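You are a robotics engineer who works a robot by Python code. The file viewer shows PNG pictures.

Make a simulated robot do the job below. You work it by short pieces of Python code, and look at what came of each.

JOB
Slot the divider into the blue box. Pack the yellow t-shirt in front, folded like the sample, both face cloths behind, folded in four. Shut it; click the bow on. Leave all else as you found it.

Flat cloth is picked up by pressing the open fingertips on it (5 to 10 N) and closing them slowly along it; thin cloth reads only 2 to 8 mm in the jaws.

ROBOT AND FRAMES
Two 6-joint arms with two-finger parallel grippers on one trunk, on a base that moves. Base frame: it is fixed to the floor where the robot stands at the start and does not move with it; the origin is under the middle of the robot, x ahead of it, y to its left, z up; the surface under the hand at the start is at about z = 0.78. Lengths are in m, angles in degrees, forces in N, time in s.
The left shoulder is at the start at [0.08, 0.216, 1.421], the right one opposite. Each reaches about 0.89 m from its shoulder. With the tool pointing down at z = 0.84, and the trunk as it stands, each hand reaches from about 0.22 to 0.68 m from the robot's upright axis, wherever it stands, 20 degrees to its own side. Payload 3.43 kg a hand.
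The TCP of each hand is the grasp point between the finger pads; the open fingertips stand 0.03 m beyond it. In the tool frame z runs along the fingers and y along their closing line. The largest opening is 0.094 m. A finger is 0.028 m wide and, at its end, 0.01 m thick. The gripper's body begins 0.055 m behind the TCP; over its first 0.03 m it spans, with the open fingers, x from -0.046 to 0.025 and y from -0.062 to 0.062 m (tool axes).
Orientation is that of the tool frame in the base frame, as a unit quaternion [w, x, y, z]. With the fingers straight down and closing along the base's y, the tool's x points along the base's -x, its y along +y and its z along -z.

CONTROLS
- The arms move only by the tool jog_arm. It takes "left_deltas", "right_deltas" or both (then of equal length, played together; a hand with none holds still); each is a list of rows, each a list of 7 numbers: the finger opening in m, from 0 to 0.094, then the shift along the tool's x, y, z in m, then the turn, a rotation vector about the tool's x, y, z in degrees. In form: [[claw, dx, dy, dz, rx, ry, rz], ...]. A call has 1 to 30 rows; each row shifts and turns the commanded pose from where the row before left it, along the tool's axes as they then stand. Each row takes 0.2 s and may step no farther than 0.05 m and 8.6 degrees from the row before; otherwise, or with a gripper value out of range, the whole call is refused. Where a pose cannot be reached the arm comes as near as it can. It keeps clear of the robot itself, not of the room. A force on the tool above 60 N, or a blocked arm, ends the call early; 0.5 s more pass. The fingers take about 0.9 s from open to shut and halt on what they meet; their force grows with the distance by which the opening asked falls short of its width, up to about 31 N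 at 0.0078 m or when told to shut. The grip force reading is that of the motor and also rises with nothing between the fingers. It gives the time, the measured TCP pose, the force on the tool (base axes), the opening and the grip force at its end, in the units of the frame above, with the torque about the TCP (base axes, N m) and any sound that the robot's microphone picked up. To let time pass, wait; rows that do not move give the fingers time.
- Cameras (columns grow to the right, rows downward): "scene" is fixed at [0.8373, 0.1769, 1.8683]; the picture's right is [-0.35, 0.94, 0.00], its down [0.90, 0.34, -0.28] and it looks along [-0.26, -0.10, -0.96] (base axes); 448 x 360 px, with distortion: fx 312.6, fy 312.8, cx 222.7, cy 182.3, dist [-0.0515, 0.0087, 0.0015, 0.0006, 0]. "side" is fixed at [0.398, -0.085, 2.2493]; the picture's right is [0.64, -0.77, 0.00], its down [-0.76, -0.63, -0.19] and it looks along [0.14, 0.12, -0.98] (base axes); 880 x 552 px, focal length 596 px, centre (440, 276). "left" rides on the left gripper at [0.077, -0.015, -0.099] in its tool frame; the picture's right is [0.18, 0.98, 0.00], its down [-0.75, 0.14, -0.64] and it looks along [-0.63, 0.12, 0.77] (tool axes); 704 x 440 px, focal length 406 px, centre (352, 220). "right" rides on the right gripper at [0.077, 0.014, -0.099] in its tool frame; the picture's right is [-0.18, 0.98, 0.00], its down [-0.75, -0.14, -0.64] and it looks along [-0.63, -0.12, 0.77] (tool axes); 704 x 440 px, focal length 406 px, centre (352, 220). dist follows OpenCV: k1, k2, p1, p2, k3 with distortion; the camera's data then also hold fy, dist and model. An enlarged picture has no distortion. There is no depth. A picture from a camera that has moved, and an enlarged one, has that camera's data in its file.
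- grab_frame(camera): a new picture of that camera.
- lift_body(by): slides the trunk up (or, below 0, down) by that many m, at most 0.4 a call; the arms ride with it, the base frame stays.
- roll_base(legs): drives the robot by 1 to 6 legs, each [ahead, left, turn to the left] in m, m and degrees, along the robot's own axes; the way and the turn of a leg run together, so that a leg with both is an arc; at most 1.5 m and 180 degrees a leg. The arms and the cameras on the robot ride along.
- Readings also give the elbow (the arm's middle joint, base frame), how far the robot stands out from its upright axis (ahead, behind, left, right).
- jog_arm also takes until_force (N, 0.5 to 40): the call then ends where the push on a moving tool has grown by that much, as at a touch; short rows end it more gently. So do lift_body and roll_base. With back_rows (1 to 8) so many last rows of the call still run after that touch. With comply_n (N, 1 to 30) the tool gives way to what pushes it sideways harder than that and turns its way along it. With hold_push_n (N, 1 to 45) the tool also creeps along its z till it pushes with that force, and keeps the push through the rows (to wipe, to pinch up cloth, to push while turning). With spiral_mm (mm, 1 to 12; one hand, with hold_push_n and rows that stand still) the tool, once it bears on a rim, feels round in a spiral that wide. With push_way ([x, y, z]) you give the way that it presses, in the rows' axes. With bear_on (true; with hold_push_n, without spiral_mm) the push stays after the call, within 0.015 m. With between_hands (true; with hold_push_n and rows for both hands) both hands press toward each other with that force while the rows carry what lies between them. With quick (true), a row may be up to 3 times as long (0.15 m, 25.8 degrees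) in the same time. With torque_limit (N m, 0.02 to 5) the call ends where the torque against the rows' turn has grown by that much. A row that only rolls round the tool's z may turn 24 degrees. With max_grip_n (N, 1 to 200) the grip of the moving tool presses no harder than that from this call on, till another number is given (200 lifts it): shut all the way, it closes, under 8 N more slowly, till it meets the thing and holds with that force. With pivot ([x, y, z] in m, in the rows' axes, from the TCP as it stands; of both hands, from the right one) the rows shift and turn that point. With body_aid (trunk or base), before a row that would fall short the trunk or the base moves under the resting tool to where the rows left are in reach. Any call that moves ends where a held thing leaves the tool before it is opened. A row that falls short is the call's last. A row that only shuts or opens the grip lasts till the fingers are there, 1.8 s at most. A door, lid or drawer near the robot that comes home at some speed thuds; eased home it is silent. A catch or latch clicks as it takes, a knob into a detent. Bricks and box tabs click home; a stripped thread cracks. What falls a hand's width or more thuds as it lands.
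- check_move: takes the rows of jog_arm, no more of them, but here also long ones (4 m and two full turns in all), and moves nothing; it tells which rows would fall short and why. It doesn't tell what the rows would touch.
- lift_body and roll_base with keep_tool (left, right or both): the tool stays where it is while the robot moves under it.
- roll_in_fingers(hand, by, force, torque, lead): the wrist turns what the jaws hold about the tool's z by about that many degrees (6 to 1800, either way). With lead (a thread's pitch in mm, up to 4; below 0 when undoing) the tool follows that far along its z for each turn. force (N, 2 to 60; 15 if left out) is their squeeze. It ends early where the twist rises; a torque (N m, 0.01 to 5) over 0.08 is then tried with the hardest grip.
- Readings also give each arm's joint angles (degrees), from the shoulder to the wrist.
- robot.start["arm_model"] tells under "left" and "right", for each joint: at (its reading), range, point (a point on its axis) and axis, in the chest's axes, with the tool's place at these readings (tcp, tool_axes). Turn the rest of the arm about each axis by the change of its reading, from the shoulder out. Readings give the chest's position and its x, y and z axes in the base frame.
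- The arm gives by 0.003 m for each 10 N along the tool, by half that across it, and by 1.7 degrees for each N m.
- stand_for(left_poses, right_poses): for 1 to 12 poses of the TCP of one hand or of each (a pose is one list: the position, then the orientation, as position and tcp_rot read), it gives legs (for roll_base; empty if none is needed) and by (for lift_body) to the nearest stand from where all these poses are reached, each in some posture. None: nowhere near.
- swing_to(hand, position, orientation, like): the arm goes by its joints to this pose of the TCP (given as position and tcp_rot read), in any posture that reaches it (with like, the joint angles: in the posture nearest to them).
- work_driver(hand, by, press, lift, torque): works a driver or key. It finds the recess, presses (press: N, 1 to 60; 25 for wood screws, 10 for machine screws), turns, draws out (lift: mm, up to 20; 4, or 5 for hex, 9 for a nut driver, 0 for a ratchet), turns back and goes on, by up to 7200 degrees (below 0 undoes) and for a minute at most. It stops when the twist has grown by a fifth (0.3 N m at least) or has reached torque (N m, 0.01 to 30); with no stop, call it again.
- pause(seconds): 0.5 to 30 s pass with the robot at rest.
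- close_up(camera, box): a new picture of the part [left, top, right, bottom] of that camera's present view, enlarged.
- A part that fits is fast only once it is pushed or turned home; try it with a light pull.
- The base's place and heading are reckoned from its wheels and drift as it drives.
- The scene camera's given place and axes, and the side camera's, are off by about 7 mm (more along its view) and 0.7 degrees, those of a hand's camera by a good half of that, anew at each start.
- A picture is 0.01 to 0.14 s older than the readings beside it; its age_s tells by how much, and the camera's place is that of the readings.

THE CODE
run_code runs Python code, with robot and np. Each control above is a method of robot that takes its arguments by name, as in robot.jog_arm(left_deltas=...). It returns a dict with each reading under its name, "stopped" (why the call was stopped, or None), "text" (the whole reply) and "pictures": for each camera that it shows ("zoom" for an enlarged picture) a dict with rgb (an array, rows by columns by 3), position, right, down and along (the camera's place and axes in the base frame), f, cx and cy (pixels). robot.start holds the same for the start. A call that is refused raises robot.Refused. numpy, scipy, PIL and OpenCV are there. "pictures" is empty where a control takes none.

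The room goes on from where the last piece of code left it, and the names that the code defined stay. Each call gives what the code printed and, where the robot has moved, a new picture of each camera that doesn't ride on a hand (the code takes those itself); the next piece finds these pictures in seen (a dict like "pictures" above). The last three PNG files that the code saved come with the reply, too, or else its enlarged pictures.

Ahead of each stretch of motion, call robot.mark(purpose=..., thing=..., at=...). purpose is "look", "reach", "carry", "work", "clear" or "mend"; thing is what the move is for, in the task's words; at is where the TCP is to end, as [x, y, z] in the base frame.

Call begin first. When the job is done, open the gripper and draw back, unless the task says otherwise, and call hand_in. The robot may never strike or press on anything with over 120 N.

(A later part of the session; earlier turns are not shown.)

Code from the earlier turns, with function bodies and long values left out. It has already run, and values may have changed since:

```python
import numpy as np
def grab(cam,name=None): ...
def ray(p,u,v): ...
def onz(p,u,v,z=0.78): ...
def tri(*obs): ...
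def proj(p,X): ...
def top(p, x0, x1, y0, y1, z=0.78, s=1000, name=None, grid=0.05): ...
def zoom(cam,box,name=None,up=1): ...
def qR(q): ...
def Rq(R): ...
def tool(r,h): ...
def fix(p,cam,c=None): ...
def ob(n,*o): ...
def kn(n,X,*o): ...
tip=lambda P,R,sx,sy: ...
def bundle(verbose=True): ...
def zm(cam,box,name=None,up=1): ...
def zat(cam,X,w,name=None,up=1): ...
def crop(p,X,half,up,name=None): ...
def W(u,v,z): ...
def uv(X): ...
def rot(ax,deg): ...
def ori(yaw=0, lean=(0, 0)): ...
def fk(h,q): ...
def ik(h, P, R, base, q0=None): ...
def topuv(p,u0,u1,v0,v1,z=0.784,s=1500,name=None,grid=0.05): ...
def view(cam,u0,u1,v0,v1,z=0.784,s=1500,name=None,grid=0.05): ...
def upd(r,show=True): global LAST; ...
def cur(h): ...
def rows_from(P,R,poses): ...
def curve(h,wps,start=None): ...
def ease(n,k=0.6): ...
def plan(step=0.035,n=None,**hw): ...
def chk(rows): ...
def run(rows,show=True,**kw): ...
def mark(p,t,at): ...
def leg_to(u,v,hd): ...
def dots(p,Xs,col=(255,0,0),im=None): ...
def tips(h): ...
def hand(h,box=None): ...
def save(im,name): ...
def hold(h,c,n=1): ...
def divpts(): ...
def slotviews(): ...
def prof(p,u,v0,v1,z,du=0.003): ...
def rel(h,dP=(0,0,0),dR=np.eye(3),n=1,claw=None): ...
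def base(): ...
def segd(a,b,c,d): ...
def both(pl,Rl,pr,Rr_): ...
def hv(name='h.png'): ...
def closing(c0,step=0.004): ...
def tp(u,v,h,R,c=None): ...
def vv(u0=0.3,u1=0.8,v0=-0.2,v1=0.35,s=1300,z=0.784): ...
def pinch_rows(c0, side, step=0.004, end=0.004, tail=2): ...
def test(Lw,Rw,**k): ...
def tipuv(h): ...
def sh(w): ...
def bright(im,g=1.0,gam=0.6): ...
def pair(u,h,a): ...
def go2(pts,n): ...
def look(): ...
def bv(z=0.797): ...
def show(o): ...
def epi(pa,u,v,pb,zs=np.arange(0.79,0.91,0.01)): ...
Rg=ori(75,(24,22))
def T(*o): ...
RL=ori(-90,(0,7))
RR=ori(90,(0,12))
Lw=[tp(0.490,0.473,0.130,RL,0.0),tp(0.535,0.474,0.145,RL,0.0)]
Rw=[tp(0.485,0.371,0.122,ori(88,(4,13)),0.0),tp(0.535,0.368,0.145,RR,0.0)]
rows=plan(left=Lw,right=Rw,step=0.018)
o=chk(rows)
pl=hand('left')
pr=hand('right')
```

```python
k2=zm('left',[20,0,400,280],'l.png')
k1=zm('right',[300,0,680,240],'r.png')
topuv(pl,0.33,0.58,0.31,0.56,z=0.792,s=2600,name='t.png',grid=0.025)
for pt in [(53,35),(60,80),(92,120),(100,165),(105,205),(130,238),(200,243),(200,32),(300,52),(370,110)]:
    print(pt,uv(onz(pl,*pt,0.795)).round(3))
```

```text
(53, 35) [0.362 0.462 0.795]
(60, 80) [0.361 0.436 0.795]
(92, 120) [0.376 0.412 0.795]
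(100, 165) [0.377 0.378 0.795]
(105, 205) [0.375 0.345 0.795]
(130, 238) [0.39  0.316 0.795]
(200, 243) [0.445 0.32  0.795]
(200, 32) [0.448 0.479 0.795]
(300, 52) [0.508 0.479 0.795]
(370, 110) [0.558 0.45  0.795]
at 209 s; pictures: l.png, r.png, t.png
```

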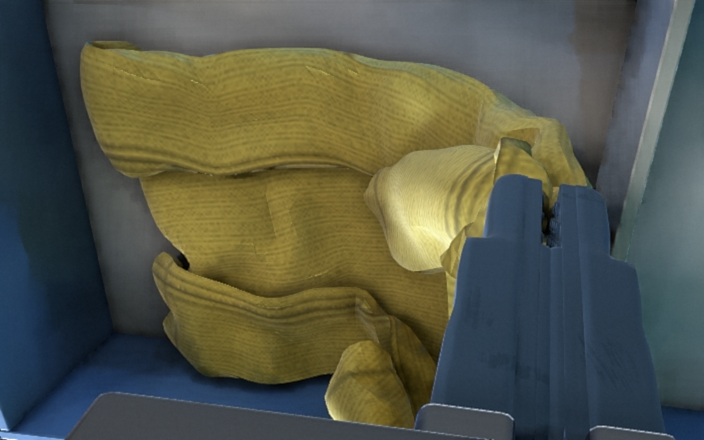

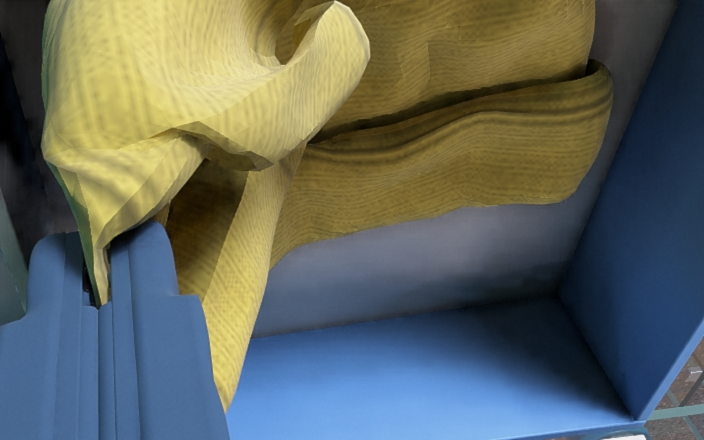

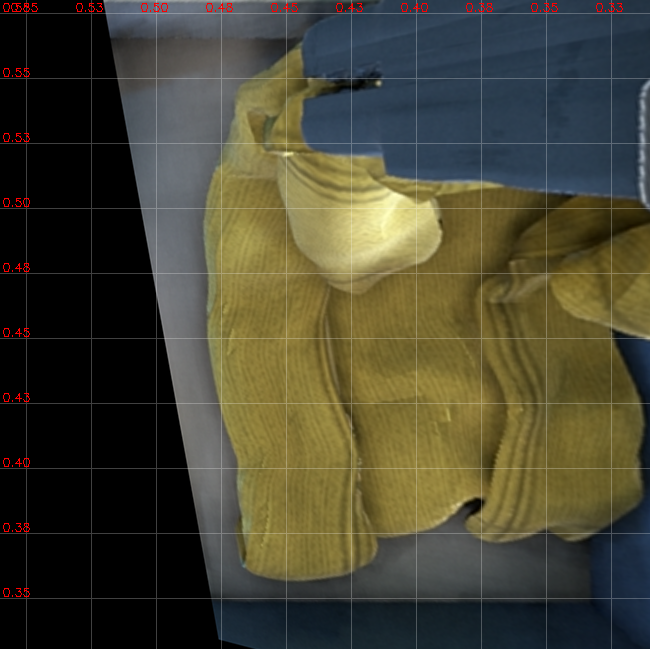

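```python
mark('mend','yellow t-shirt',W(0.565,0.428,0.96))
Lw=[tp(0.572,0.481,0.152,RL,0.0)]
Rw=[tp(0.558,0.377,0.150,RR,0.0)]
rows=plan(left=Lw,right=Rw,n=4)
o=chk(rows)
if 'every row' in o['text']: r=run(rows)
pl=hand('left'); pr=hand('right')
k2=zm('left',[0,0,400,280],'l.png')
k1=zm('right',[290,0,704,260],'r.png')
k4=zat('side',W(0.45,0.43,0.81),110,'s2.png')
```

```text
every row is in reach
t 210.6 stopped None chest [0.0662, 0.1992, 1.4605]
  left [0.5715 0.4777 0.9616] F [1.0, 2.3, -0.5] T [-0.25, 0.15, 0.0] gap 0.0025 g 9.2 q [4.1, 16.6, 0.0, 87.6, -7.3, -103.5, -95.9]
  right [0.5576 0.3706 0.9589] F [-1.5, -1.2, -1.5] T [0.06, -0.09, -0.01] gap 0.0032 g 31.3 q [-37.6, 34.8, 0.0, 57.4, 9.5, -84.8, -52.6]
at 211 s; pictures: scene, side, l.png, r.png, s2.png
```

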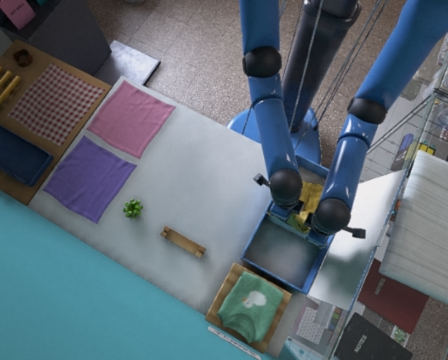

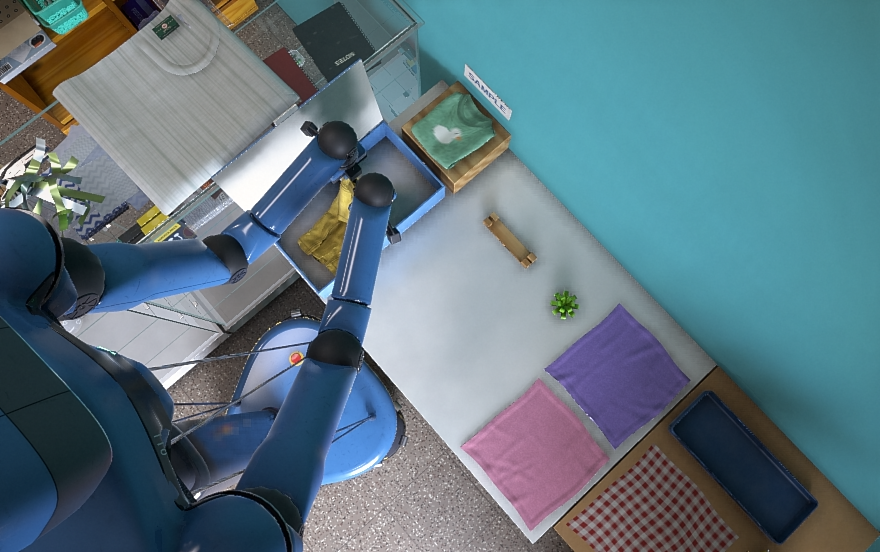

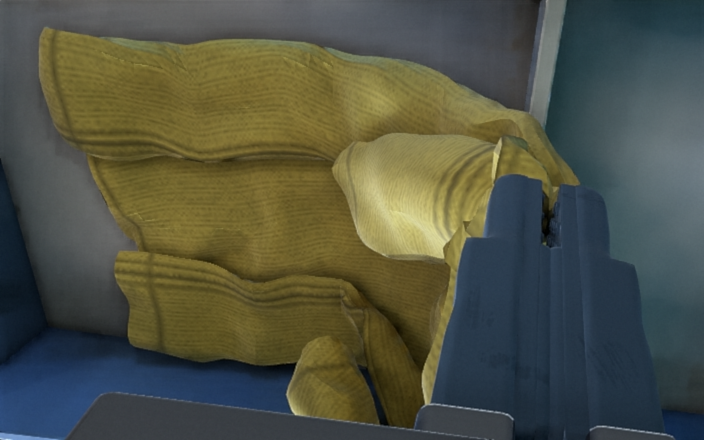

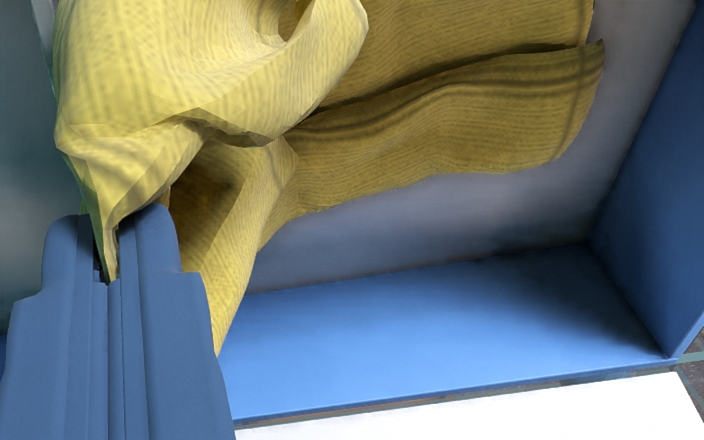

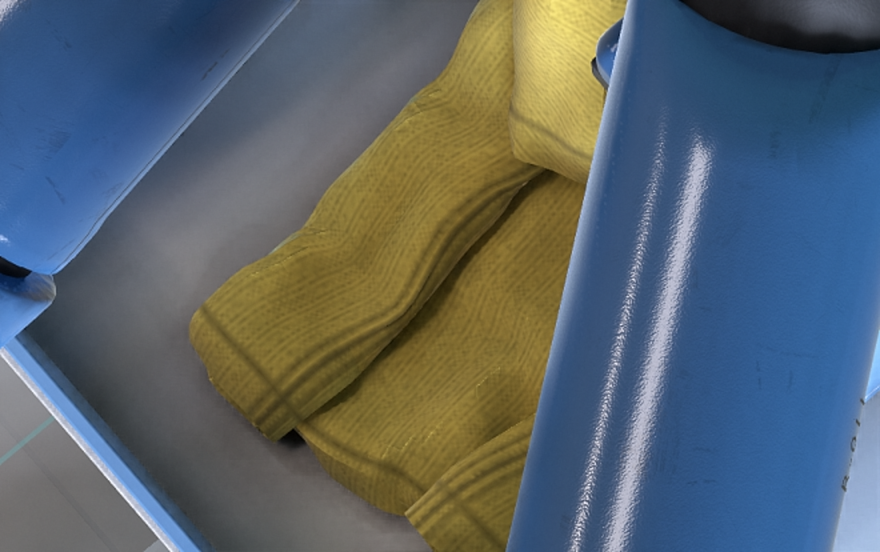

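```python
for pt in [(44,30),(42,90),(88,157),(115,240),(117,255),(128,335),(250,365),(200,42),(330,48),(420,70)]:
    print(pt,uv(onz(k2,*pt,0.792)).round(3))
print('hem left inner',T((k2,88,155),(k1,603,42),(k4,278,440)))
print('hem left outer',T((k2,44,30),(k4,190,325)))
print('hem right inner',T((k2,117,254),(k4,407,515)))
print('left sleeve low',T((k2,335,168),(k4,518,160)))
print('left sleeve',T((k2,355,143),(k1,285,137)), T((k2,335,168),(k1,285,137)),T((k2,375,250),(k1,285,137)))
print('right sleeve',T((k2,320,338),(k1,365,20)),T((k2,288,392),(k1,365,20)))
k5=zat('scene',W(0.5,0.43,0.86),70,'s.png')
k6=zm('left',[150,60,330,280],'l.png')
save(bright(pr['rgb'],1,0.8),'r.png')
```

```text
(44, 30) [0.38  0.475 0.792]
(42, 90) [0.374 0.451 0.792]
(88, 157) [0.386 0.426 0.792]
(115, 240) [0.391 0.388 0.792]
(117, 255) [0.39  0.38  0.792]
(128, 335) [0.388 0.335 0.792]
(250, 365) [0.446 0.326 0.792]
(200, 42) [0.438 0.481 0.792]
(330, 48) [0.488 0.488 0.792]
(420, 70) [0.523 0.486 0.792]
hem left inner (array([0.3831, 0.4288, 0.7939]), array([0.0044, 0.0027, 0.0032]))
hem left outer (array([0.3825, 0.4752, 0.7951]), array([0.0005, 0.0005]))
hem right inner (array([0.3941, 0.383 , 0.7968]), array([0.0009, 0.0009]))
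left sleeve low (array([0.4932, 0.4443, 0.8056]), array([0.0001, 0.0001]))
left sleeve (array([0.4963, 0.4507, 0.7889]), array([0.0012, 0.0012])) (array([0.4949, 0.4428, 0.8013]), array([0.0026, 0.0026])) (array([0.5093, 0.4213, 0.8301]), array([0.006, 0.006]))
right sleeve (array([0.4893, 0.3806, 0.8398]), array([0.0062, 0.0062])) (array([0.4896, 0.3694, 0.8625]), array([0.0003, 0.0003]))
at 211 s; pictures: s.png, l.png, r.png
```

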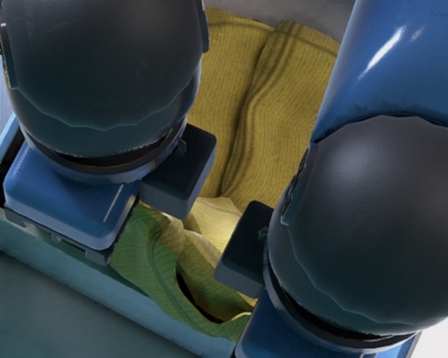

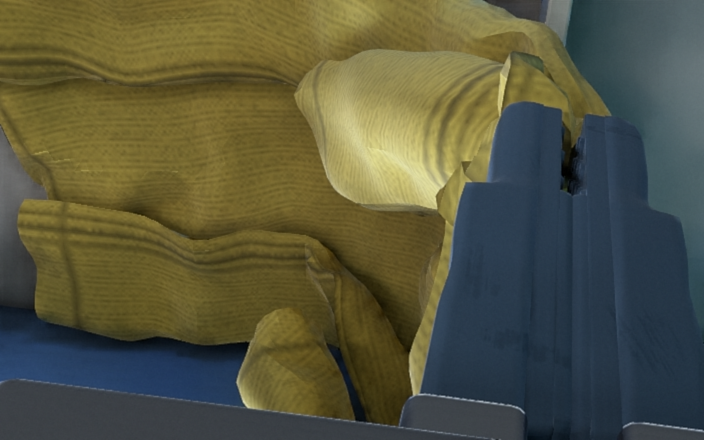

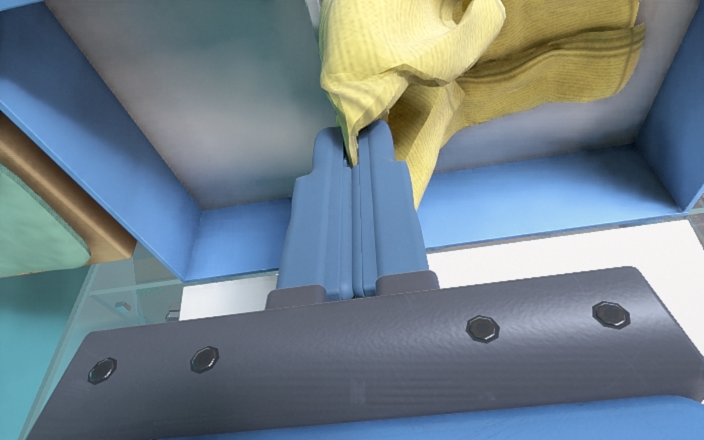

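```python
def wp2(u,h,a,vl,vr,c=0.0,bl=7,br=13):
    return tp(u,vl,h,ori(-90,(a,bl)),c),tp(u,vr,h,ori(90,(a,br)),c)
path=[(0.53,0.135,4,0.481,0.377),(0.485,0.118,8,0.480,0.376),(0.45,0.095,12,0.476,0.372),(0.418,0.062,16,0.469,0.364),(0.396,0.036,18,0.465,0.360)]
ww=[wp2(*p,br=13+p[2]*0.25) for p in path]
rows=plan(left=[w[0] for w in ww],right=[w[1] for w in ww],step=0.02)
o=chk(rows)
mark('work','yellow t-shirt',W(0.444,0.424,0.905))
rows=plan(left=[w[0] for w in ww[:3]],right=[w[1] for w in ww[:3]],step=0.02)
o=chk(rows)
if 'every row' in o['text']: r=run(rows)
pl=hand('left'); pr=hand('right')
save(bright(pr['rgb'],1,0.75),'r.png'); save(bright(pl['rgb'],1,0.75),'l.png')
k5=zat('scene',W(0.48,0.42,0.83),70,'s.png')
```

```text
every row is in reach
every row is in reach
t 212.7 stopped None chest [0.0656, 0.1992, 1.4605]
  left [0.4436 0.4707 0.9043] F [3.5, 2.0, 0.0] T [-0.19, 0.5, 0.04] gap 0.0025 g 9.6 q [5.0, -11.3, 0.0, 108.9, -6.2, -84.8, -94.5]
  right [0.4438 0.3639 0.9035] F [0.7, -1.1, -0.3] T [0.27, 0.05, 0.17] gap 0.0032 g 30.9 q [-48.1, 11.5, 0.0, 82.1, 1.9, -73.6, -42.4]
at 213 s; pictures: scene, side, r.png, l.png, s.png
```

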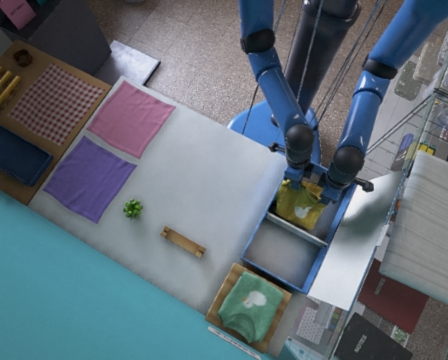

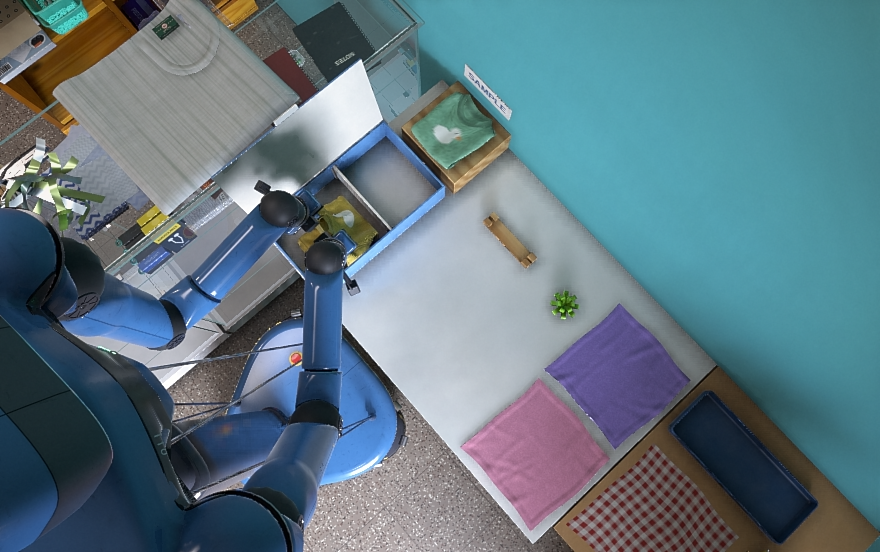

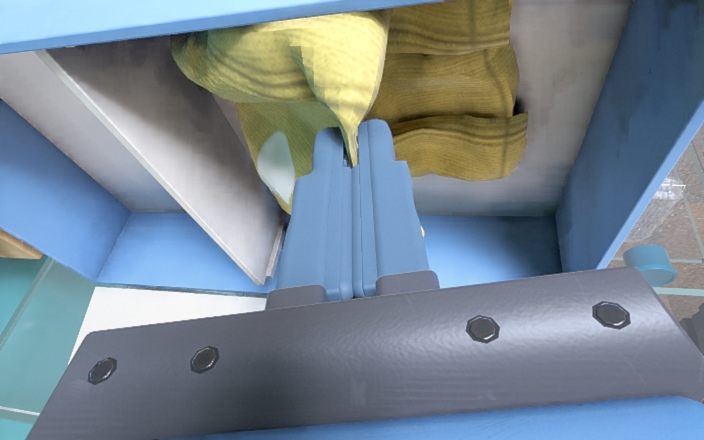

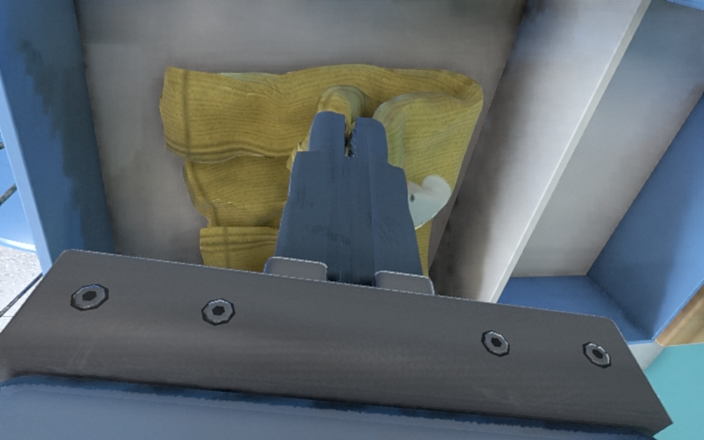

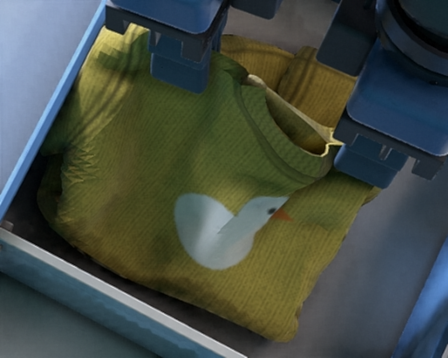

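```python
k1=zm('right',[150,0,470,200],'r.png')
k4=zat('side',W(0.48,0.37,0.82),60,'s2.png')
k5=zat('scene',W(0.48,0.36,0.83),40,'s.png',up=2)
```

```text
at 213 s; pictures: r.png, s2.png, s.png
```

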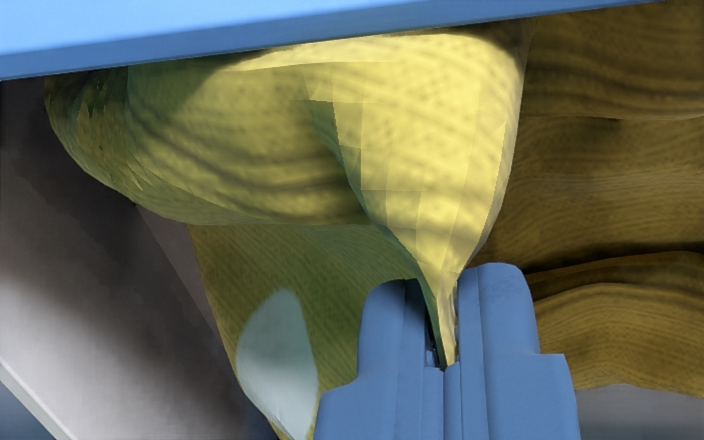

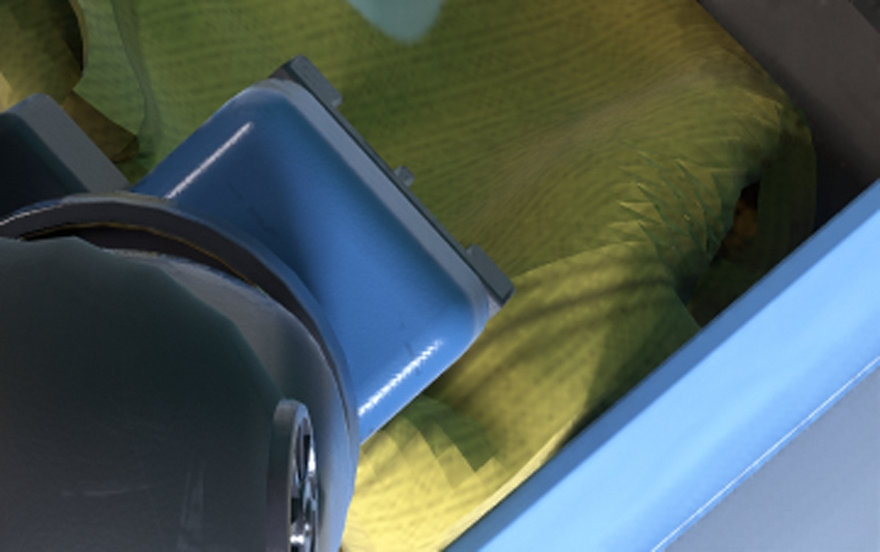

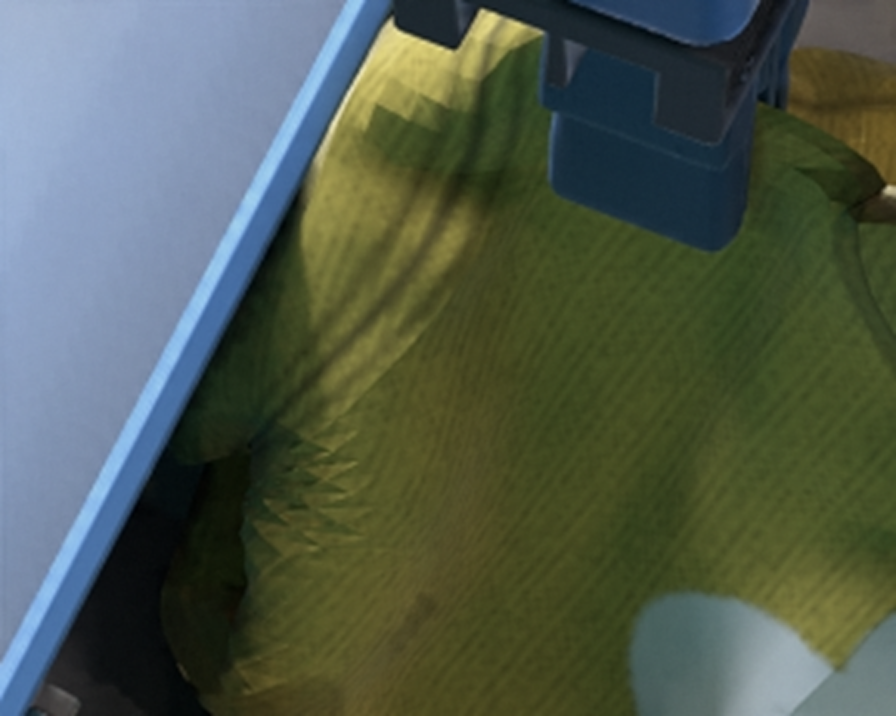

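```python
Lw=[tp(0.452,0.486,0.100,ori(-90,(12,9)),0.0)]
Rw=[tp(0.452,0.420,0.100,ori(82,(14,34)),0.0)]
both(Lw[0][0],Lw[0][1],Rw[0][0],Rw[0][1])
rows=plan(left=Lw,right=Rw,n=5)
o=chk(rows)
mark('work','yellow t-shirt',W(0.446,0.404,0.905))
if 'every row' in o['text']: r=run(rows)
k1=zm('right',[100,0,500,250],'r.png')
k4=zat('side',W(0.47,0.38,0.82),70,'s2.png')
k5=zat('scene',W(0.47,0.39,0.83),55,'s.png',up=2)
```

```text
[ -7.  -0.   0.  98. -10. -87. -84.] 0.0 [-34.   9.   0.  81.  22. -60. -54.] 0.0 gap 0.107
every row is in reach
t 214.6 stopped None chest [0.0659, 0.1991, 1.4605]
  left [0.4464 0.4816 0.9087] F [2.4, 0.6, -0.4] T [-0.12, 0.31, -0.11] gap 0.0025 g 9.7 q [6.1, -10.6, 0.0, 108.9, -7.4, -85.7, -96.2]
  right [0.445  0.4029 0.9043] F [0.6, -1.4, -0.3] T [0.11, 0.17, 0.16] gap 0.0032 g 31.2 q [-46.7, 9.5, 0.0, 80.0, 15.4, -56.0, -40.7]
at 215 s; pictures: scene, side, r.png, s2.png, s.png
```

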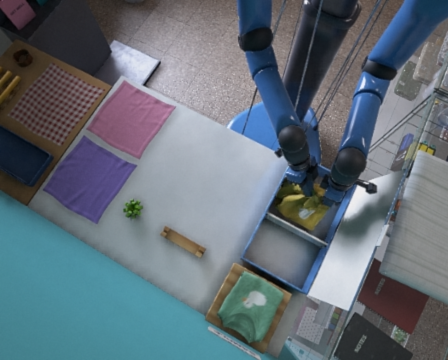

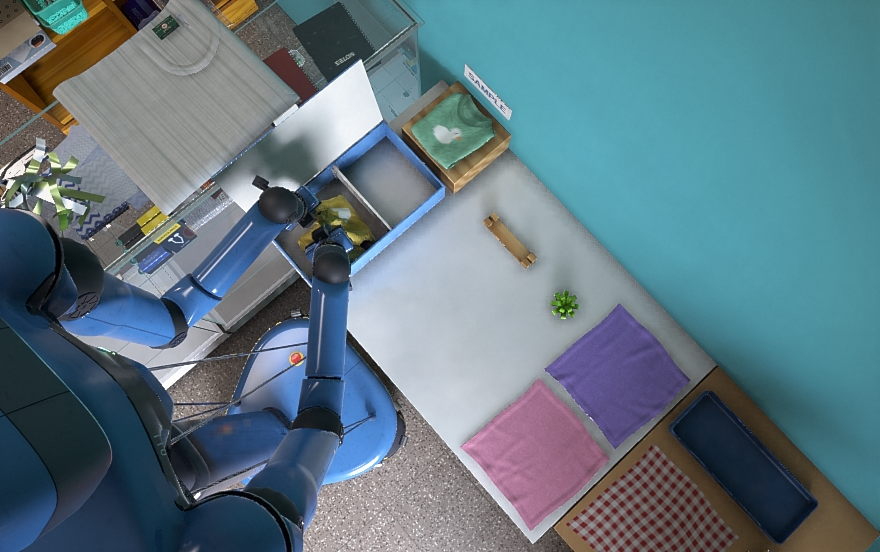

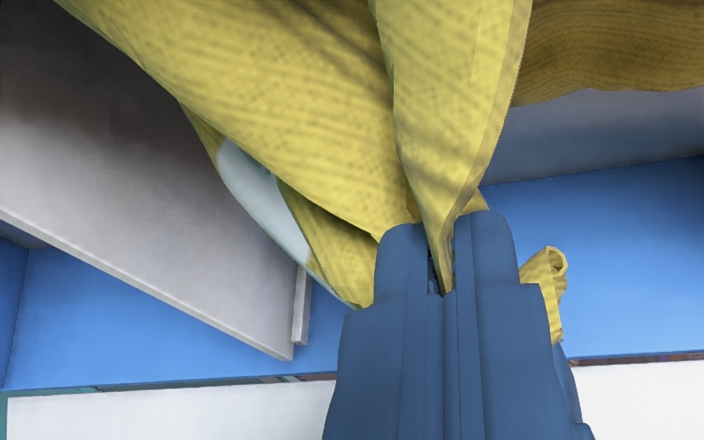

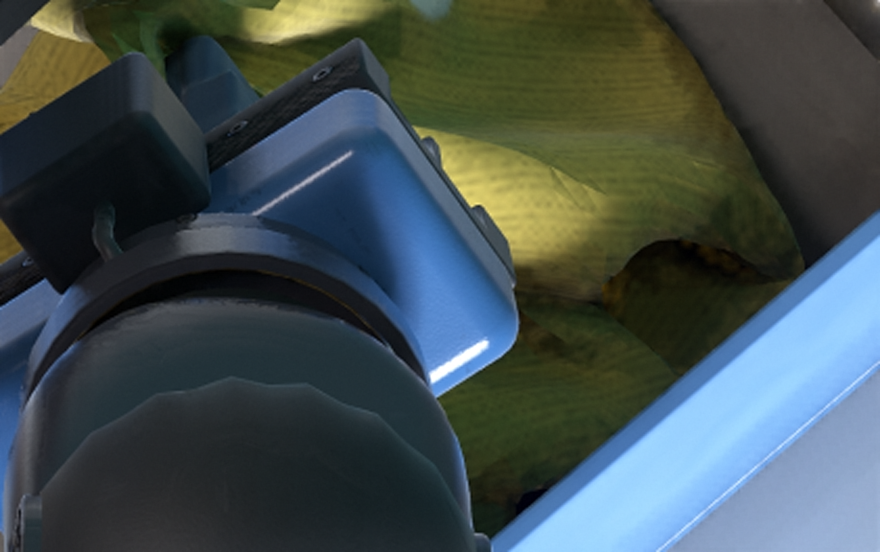

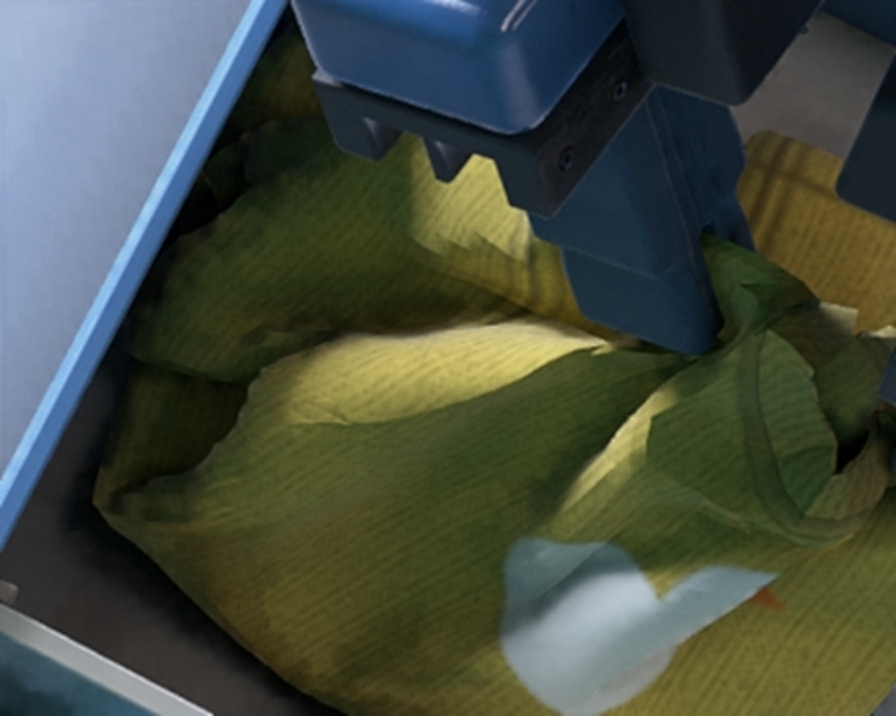

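```python
Lw=[tp(0.535,0.486,0.150,ori(-90,(-2,9)),0.0)]
for yaw,a,b in [(45,5,30),(40,10,30),(55,5,32)]:
    Rw=[tp(0.505,0.432,0.165,ori(yaw,(a,b)),0.0)]
    both(Lw[0][0],Lw[0][1],Rw[0][0],Rw[0][1])
    rows=plan(left=Lw,right=Rw,step=0.02); print(len(rows['left']))
    o=chk(rows)
# body corner distance
def corners(wp):
    P,R=wp[0],wp[1]
    return np.array([P+R@np.array([x,y,z]) for x in np.linspace(-0.046,0.025,6) for y in np.linspace(-0.062,0.062,9) for z in (-0.055,-0.085)]+[P+R@np.array([x,y,z]) for x in (-0.014,0.014) for y in (-0.012,0.012) for z in np.linspace(-0.05,0.03,6)])
for yaw,a,b in [(45,5,30),(40,10,30),(55,5,32)]:
    A=corners(Lw[0]);B=corners(tp(0.505,0.432,0.165,ori(yaw,(a,b)),0.0))
    print(np.linalg.norm(A[:,None]-B[None],axis=2).min())
```

```text
[  -6.   23.    0.   77.   -9. -103.  -85.] 0.0 [-30.  22.   0.  76.  23. -79. -16.] 0.0 gap 0.096
11
every row is in reach
[  -6.   23.    0.   77.   -9. -103.  -85.] 0.0 [-31.  20.   0.  79.  21. -75. -10.] 0.0 gap 0.100
11
every row is in reach
[  -6.   23.    0.   77.   -9. -103.  -85.] 0.0 [-29.  22.   0.  76.  26. -77. -27.] 0.0 gap 0.099
8
every row is in reach
0.004531955844090218
0.005841761189698968
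0.003530152572670551
at 215 s; pictures: scene, side
```

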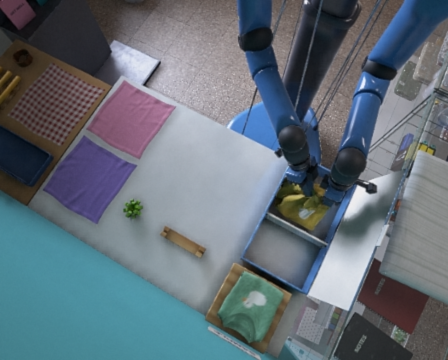

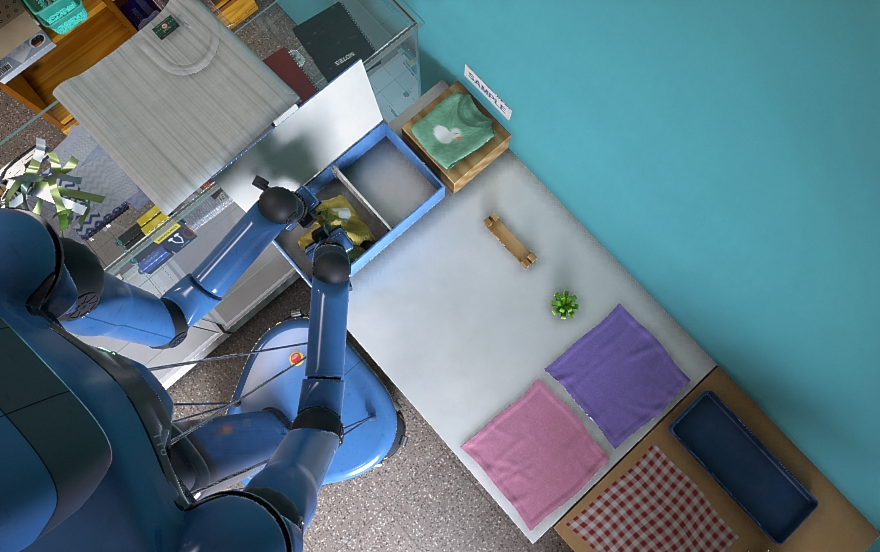

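```python
from scipy.spatial.transform import Rotation as Rot, Slerp
def pathgap(Lw,Rw,n=8):
    out=[]
    L0=cur('left');R0=cur('right')
    for Lb,Rb in zip(Lw,Rw):
        for t in np.linspace(0,1,n):
            def ip(a,b): return (a[0]*(1-t)+b[0]*t, Slerp([0,1],Rot.from_matrix([a[1],b[1]]))(t).as_matrix())
            A=corners(ip(L0,Lb));B=corners(ip(R0,Rb))
            out.append(np.linalg.norm(A[:,None]-B[None],axis=2).min())
        L0,R0=Lb,Rb
    return np.round(out,3)
Lw=[tp(0.540,0.486,0.150,ori(-90,(-8,9)),0.0)]
Rw=[tp(0.497,0.424,0.162,ori(48,(12,34)),0.0)]
g=pathgap(Lw,Rw); print(g)
rows=plan(left=Lw,right=Rw,step=0.02)
o=chk(rows)
mark('mend','yellow t-shirt',W(0.492,0.408,0.965))
if 'every row' in o['text'] and g.min()>0.015: r=run(rows)
pl=hand('left'); pr=hand('right')
save(bright(pr['rgb'],1,0.75),'r.png'); save(bright(pl['rgb'],1,0.75),'l.png')
k5=zat('scene',W(0.47,0.39,0.83),55,'s.png',up=2)
```

```text
[0.009 0.004 0.007 0.004 0.005 0.004 0.003 0.009]
every row is in reach
at 215 s; pictures: scene, side, r.png, l.png, s.png
```

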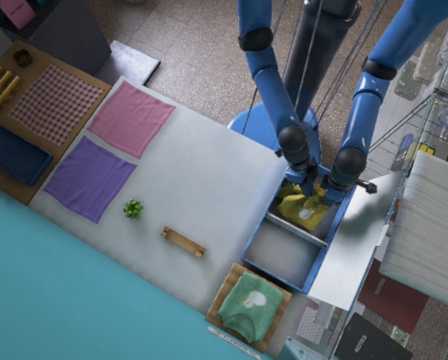

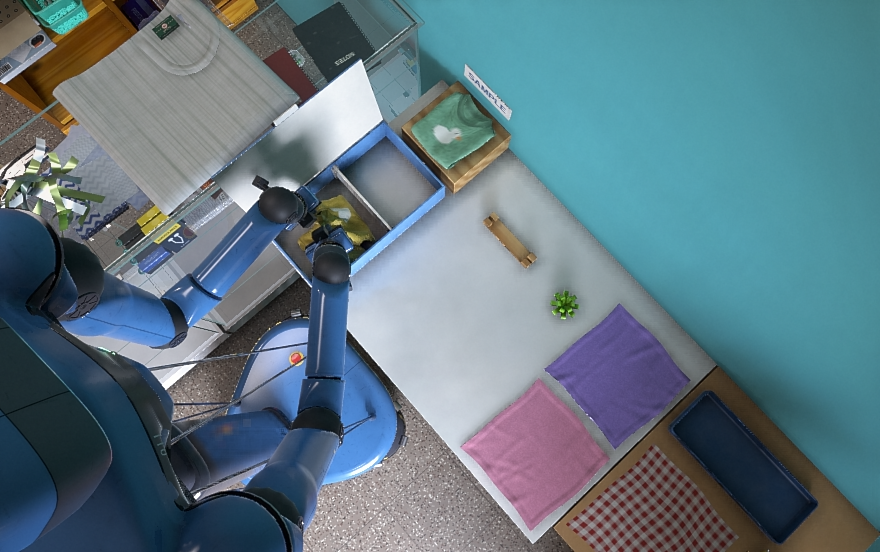

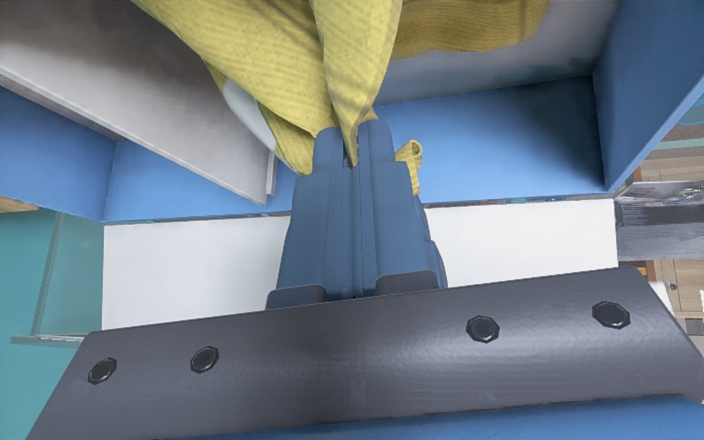

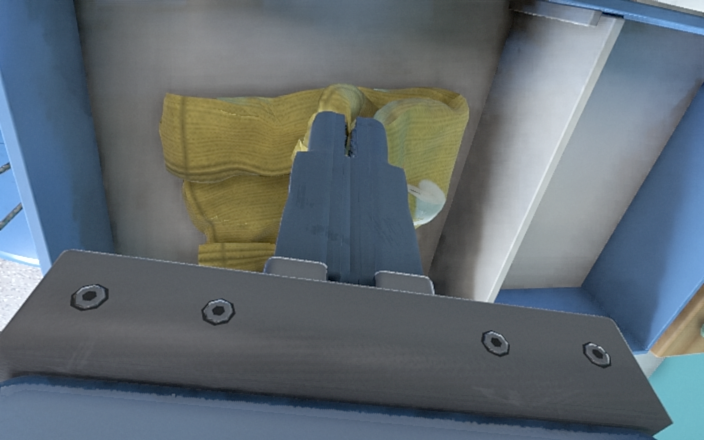

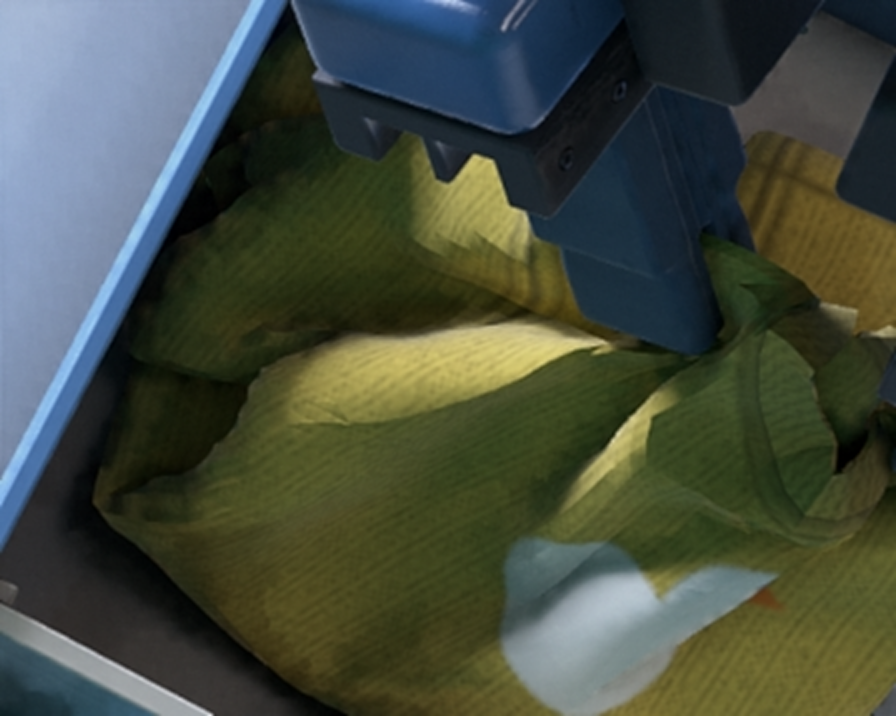

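```python
def corners(wp):
    P,R=wp[0],wp[1]
    pts=[[x,y,z] for x in np.linspace(-0.025,0.025,6) for y in np.linspace(-0.062,0.062,13) for z in (-0.055,-0.07,-0.085,-0.1,-0.12)]
    pts+=[[x,y,z] for x in (-0.046,-0.035) for y in np.linspace(-0.022,0.022,5) for z in (-0.055,-0.07,-0.085,-0.1)]
    pts+=[[x,y,z] for x in (-0.014,0.014) for y in (-0.012,0.012) for z in np.linspace(-0.05,0.03,6)]
    return P+np.array(pts)@R.T
Lw=[tp(0.545,0.486,0.148,ori(-90,(-8,10)),0.0)]
Rw=[tp(0.492,0.420,0.162,ori(48,(12,35)),0.0)]
g=pathgap(Lw,Rw); print(g)
rows=plan(left=Lw,right=Rw,step=0.02)
o=chk(rows)
if 'every row' in o['text'] and g[1:].min()>0.009: r=run(rows)
pl=hand('left'); pr=hand('right')
save(bright(pr['rgb'],1,0.75),'r.png'); save(bright(pl['rgb'],1,0.75),'l.png')
k5=zat('scene',W(0.47,0.39,0.83),55,'s.png',up=2)
```

```text
[0.014 0.011 0.012 0.015 0.019 0.025 0.03  0.033]
every row is in reach
t 217.0 stopped None chest [0.066, 0.1992, 1.4605]
  left [0.5486 0.481  0.9565] F [1.2, 1.0, -0.2] T [-0.06, 0.08, 0.04] gap 0.0025 g 9.7 q [3.2, 17.1, 0.0, 85.2, -11.0, -109.3, -95.8]
  right [0.4863 0.4034 0.9659] F [2.0, 0.0, -2.0] T [0.07, 0.14, 0.26] gap 0.0032 g 31.3 q [-42.2, 14.0, 0.0, 84.6, 18.5, -66.0, -8.3]
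at 218 s; pictures: scene, side, r.png, l.png, s.png
```

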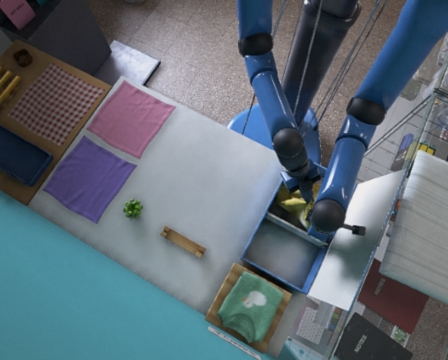

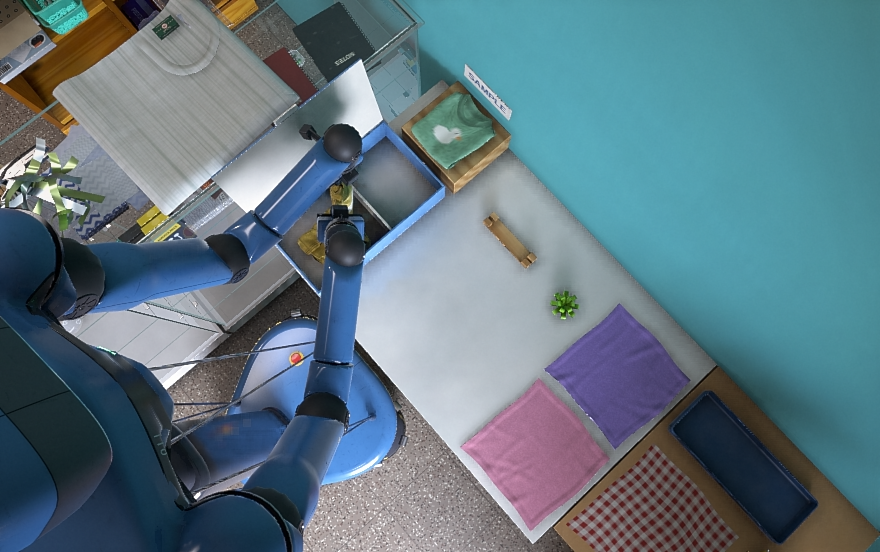

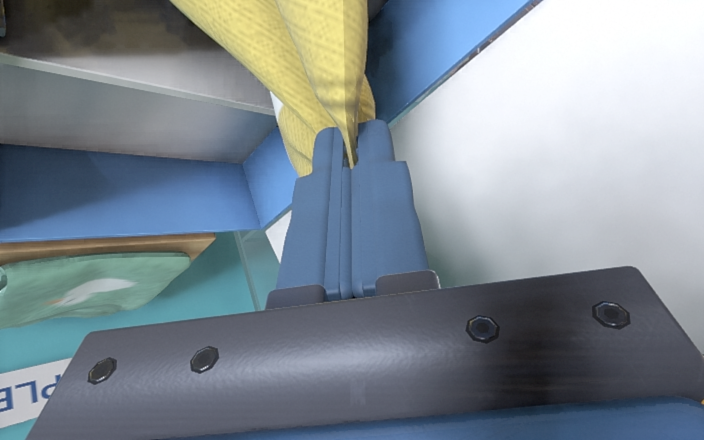

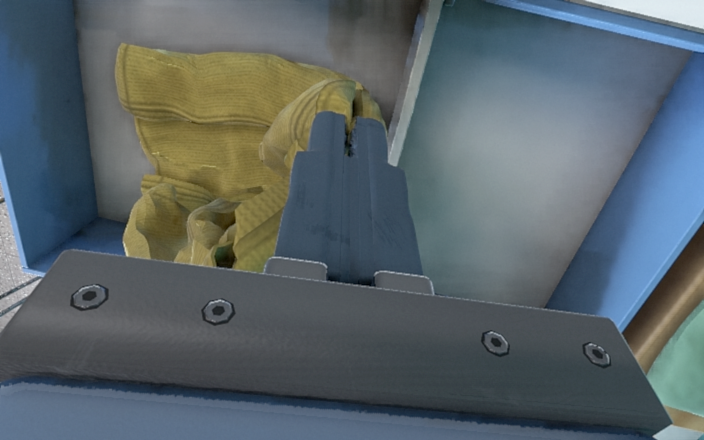

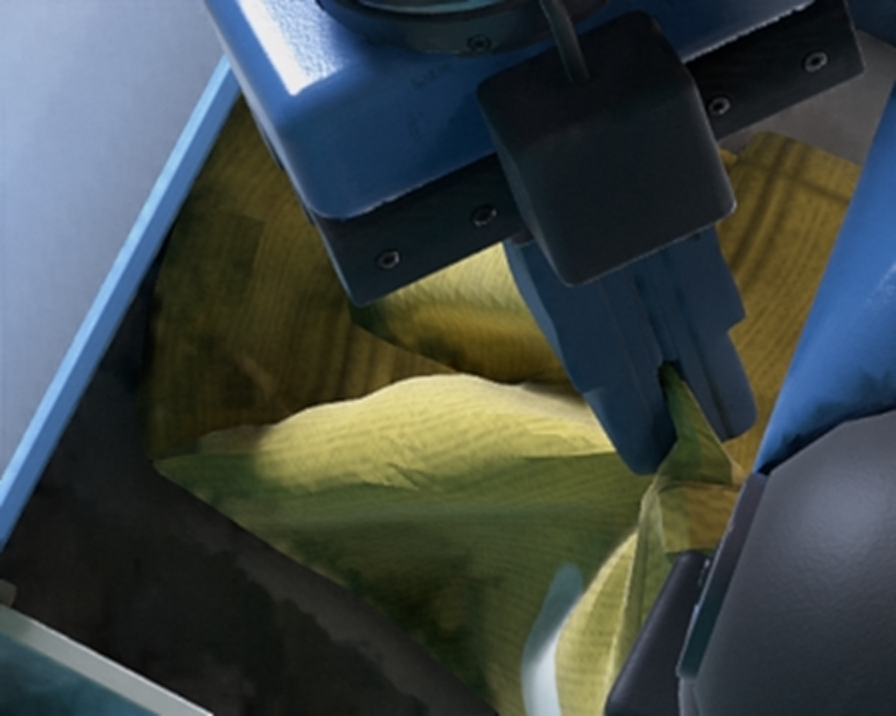

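```python
k2=zm('left',[100,130,320,280],'l.png')
k4=zat('side',W(0.44,0.40,0.83),70,'s2.png')
for z in np.arange(0.80,0.90,0.01):
    X=onz(k5,355/2,320/2,z) if False else None
print(k5['rgb'].shape,k5['f'],k5['cx'])
```

```text
(716, 896, 3) 5054.8 -733.1
at 218 s; pictures: l.png, s2.png
```

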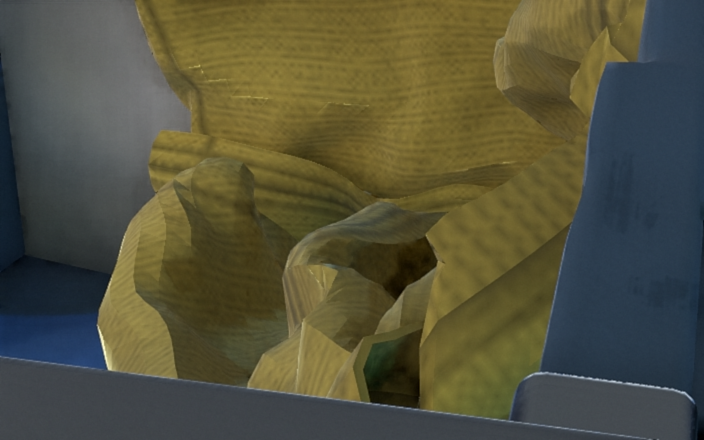

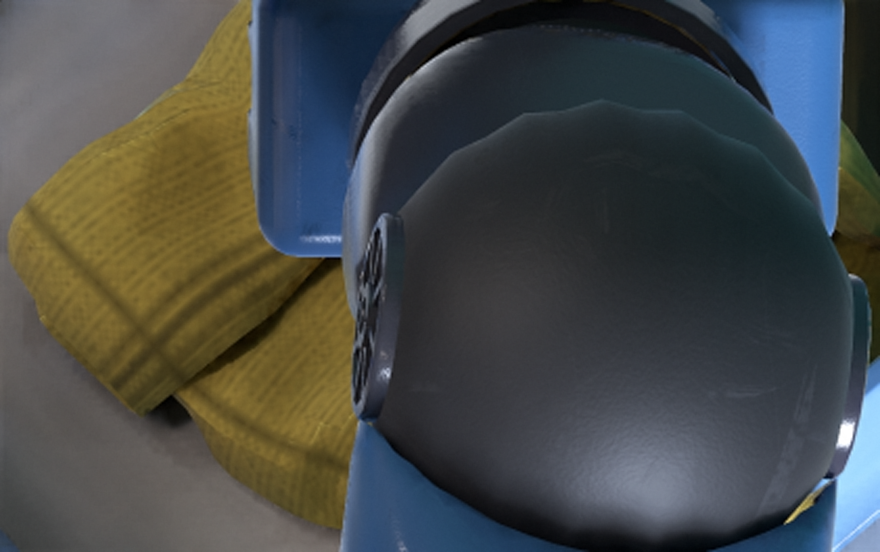

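```python
for pt in [(215,160),(100,330),(290,265),(500,50)]:
    print(pt)
    for z in np.arange(0.80,0.905,0.02):
        X=onz(k2,*pt,z); print('   ',round(z,3),uv(X)[:2].round(3),np.round(proj(k5,X)),np.round(proj(pr,X)))
for z in np.arange(0.80,0.905,0.02):
    X=onz(k5,355,320,z); print('   ',round(z,3),uv(X)[:2].round(3),np.round(proj(k2,X)))
```

```text
(215, 160)
    0.8 [0.41  0.382] [505. 141.] [ 286. -459.]
    0.82 [0.42  0.394] [554. 182.] [ 318. -330.]
    0.84 [0.431 0.406] [606. 226.] [ 345. -220.]
    0.86 [0.442 0.417] [660. 271.] [ 369. -125.]
    0.88 [0.452 0.429] [717. 319.] [389. -42.]
    0.9 [0.463 0.44 ] [776. 368.] [407.  32.]
(100, 330)
    0.8 [0.374 0.319] [ 315. -125.] [  -20. -1666.]
    0.82 [0.388 0.336] [374. -70.] [  141. -1027.]
    0.84 [0.401 0.352] [435. -12.] [ 237. -644.]
    0.86 [0.414 0.368] [500.  48.] [ 301. -389.]
    0.88 [0.428 0.385] [568. 112.] [ 347. -206.]
    0.9 [0.441 0.401] [639. 179.] [381. -70.]
(290, 265)
    0.8 [0.43  0.355] [354. 160.] [ 158. -467.]
    0.82 [0.439 0.369] [412. 201.] [ 211. -330.]
    0.84 [0.448 0.383] [472. 243.] [ 256. -215.]
    0.86 [0.457 0.396] [535. 287.] [ 295. -117.]
    0.88 [0.466 0.41 ] [601. 334.] [328. -32.]
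    0.9 [0.475 0.424] [670. 382.] [357.  42.]
(500, 50)
    0.8 [0.481 0.429] [563. 524.] [ 286. -110.]
    0.82 [0.487 0.438] [610. 545.] [306. -62.]
    0.84 [0.492 0.446] [660. 567.] [325. -16.]
    0.86 [0.497 0.454] [711. 590.] [343.  29.]
    0.88 [0.503 0.462] [765. 614.] [361.  73.]
    0.9 [0.508 0.47 ] [821. 639.] [378. 115.]
    0.8 [0.462 0.371] [410. 241.]
    0.82 [0.468 0.37 ] [406. 288.]
    0.84 [0.475 0.368] [401. 341.]
    0.86 [0.481 0.367] [396. 400.]
    0.88 [0.487 0.366] [390. 468.]
    0.9 [0.494 0.364] [383. 545.]
at 218 s; pictures: none, as the robot has not moved
```

```python
Lw=[tp(0.535,0.486,0.128,ori(-90,(-4,10)),0.0)]
Rw=[tp(0.492,0.418,0.088,ori(46,(14,34)),0.0)]
g=pathgap(Lw,Rw); print(g)
rows=plan(left=Lw,right=Rw,step=0.022)
o=chk(rows)
mark('work','yellow t-shirt',W(0.486,0.402,0.892))
if 'every row' in o['text'] and g.min()>0.009: r=run(rows)
pl=hand('left'); pr=hand('right')
k2=zm('left',[60,20,400,280],'l.png'); save(bright(pr['rgb'],1,0.75),'r.png')
k5=zat('scene',W(0.47,0.39,0.83),55,'s.png',up=2)
```

```text
[0.032 0.033 0.033 0.035 0.036 0.037 0.038 0.04 ]
every row is in reach
t 219.1 stopped None chest [0.0661, 0.1991, 1.4605]
  left [0.5379 0.4807 0.9383] F [3.5, 0.8, 0.6] T [0.0, 0.38, 0.23] gap 0.0025 g 9.5 q [3.3, 13.0, 0.0, 88.0, -10.6, -104.3, -95.4]
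  right [0.4854 0.4008 0.8918] F [0.5, -0.2, 1.3] T [-0.11, 0.09, 0.24] gap 0.0032 g 30.5 q [-42.8, 14.5, 0.0, 70.9, 18.5, -53.0, -10.4]
at 219 s; pictures: scene, side, l.png, r.png, s.png
```

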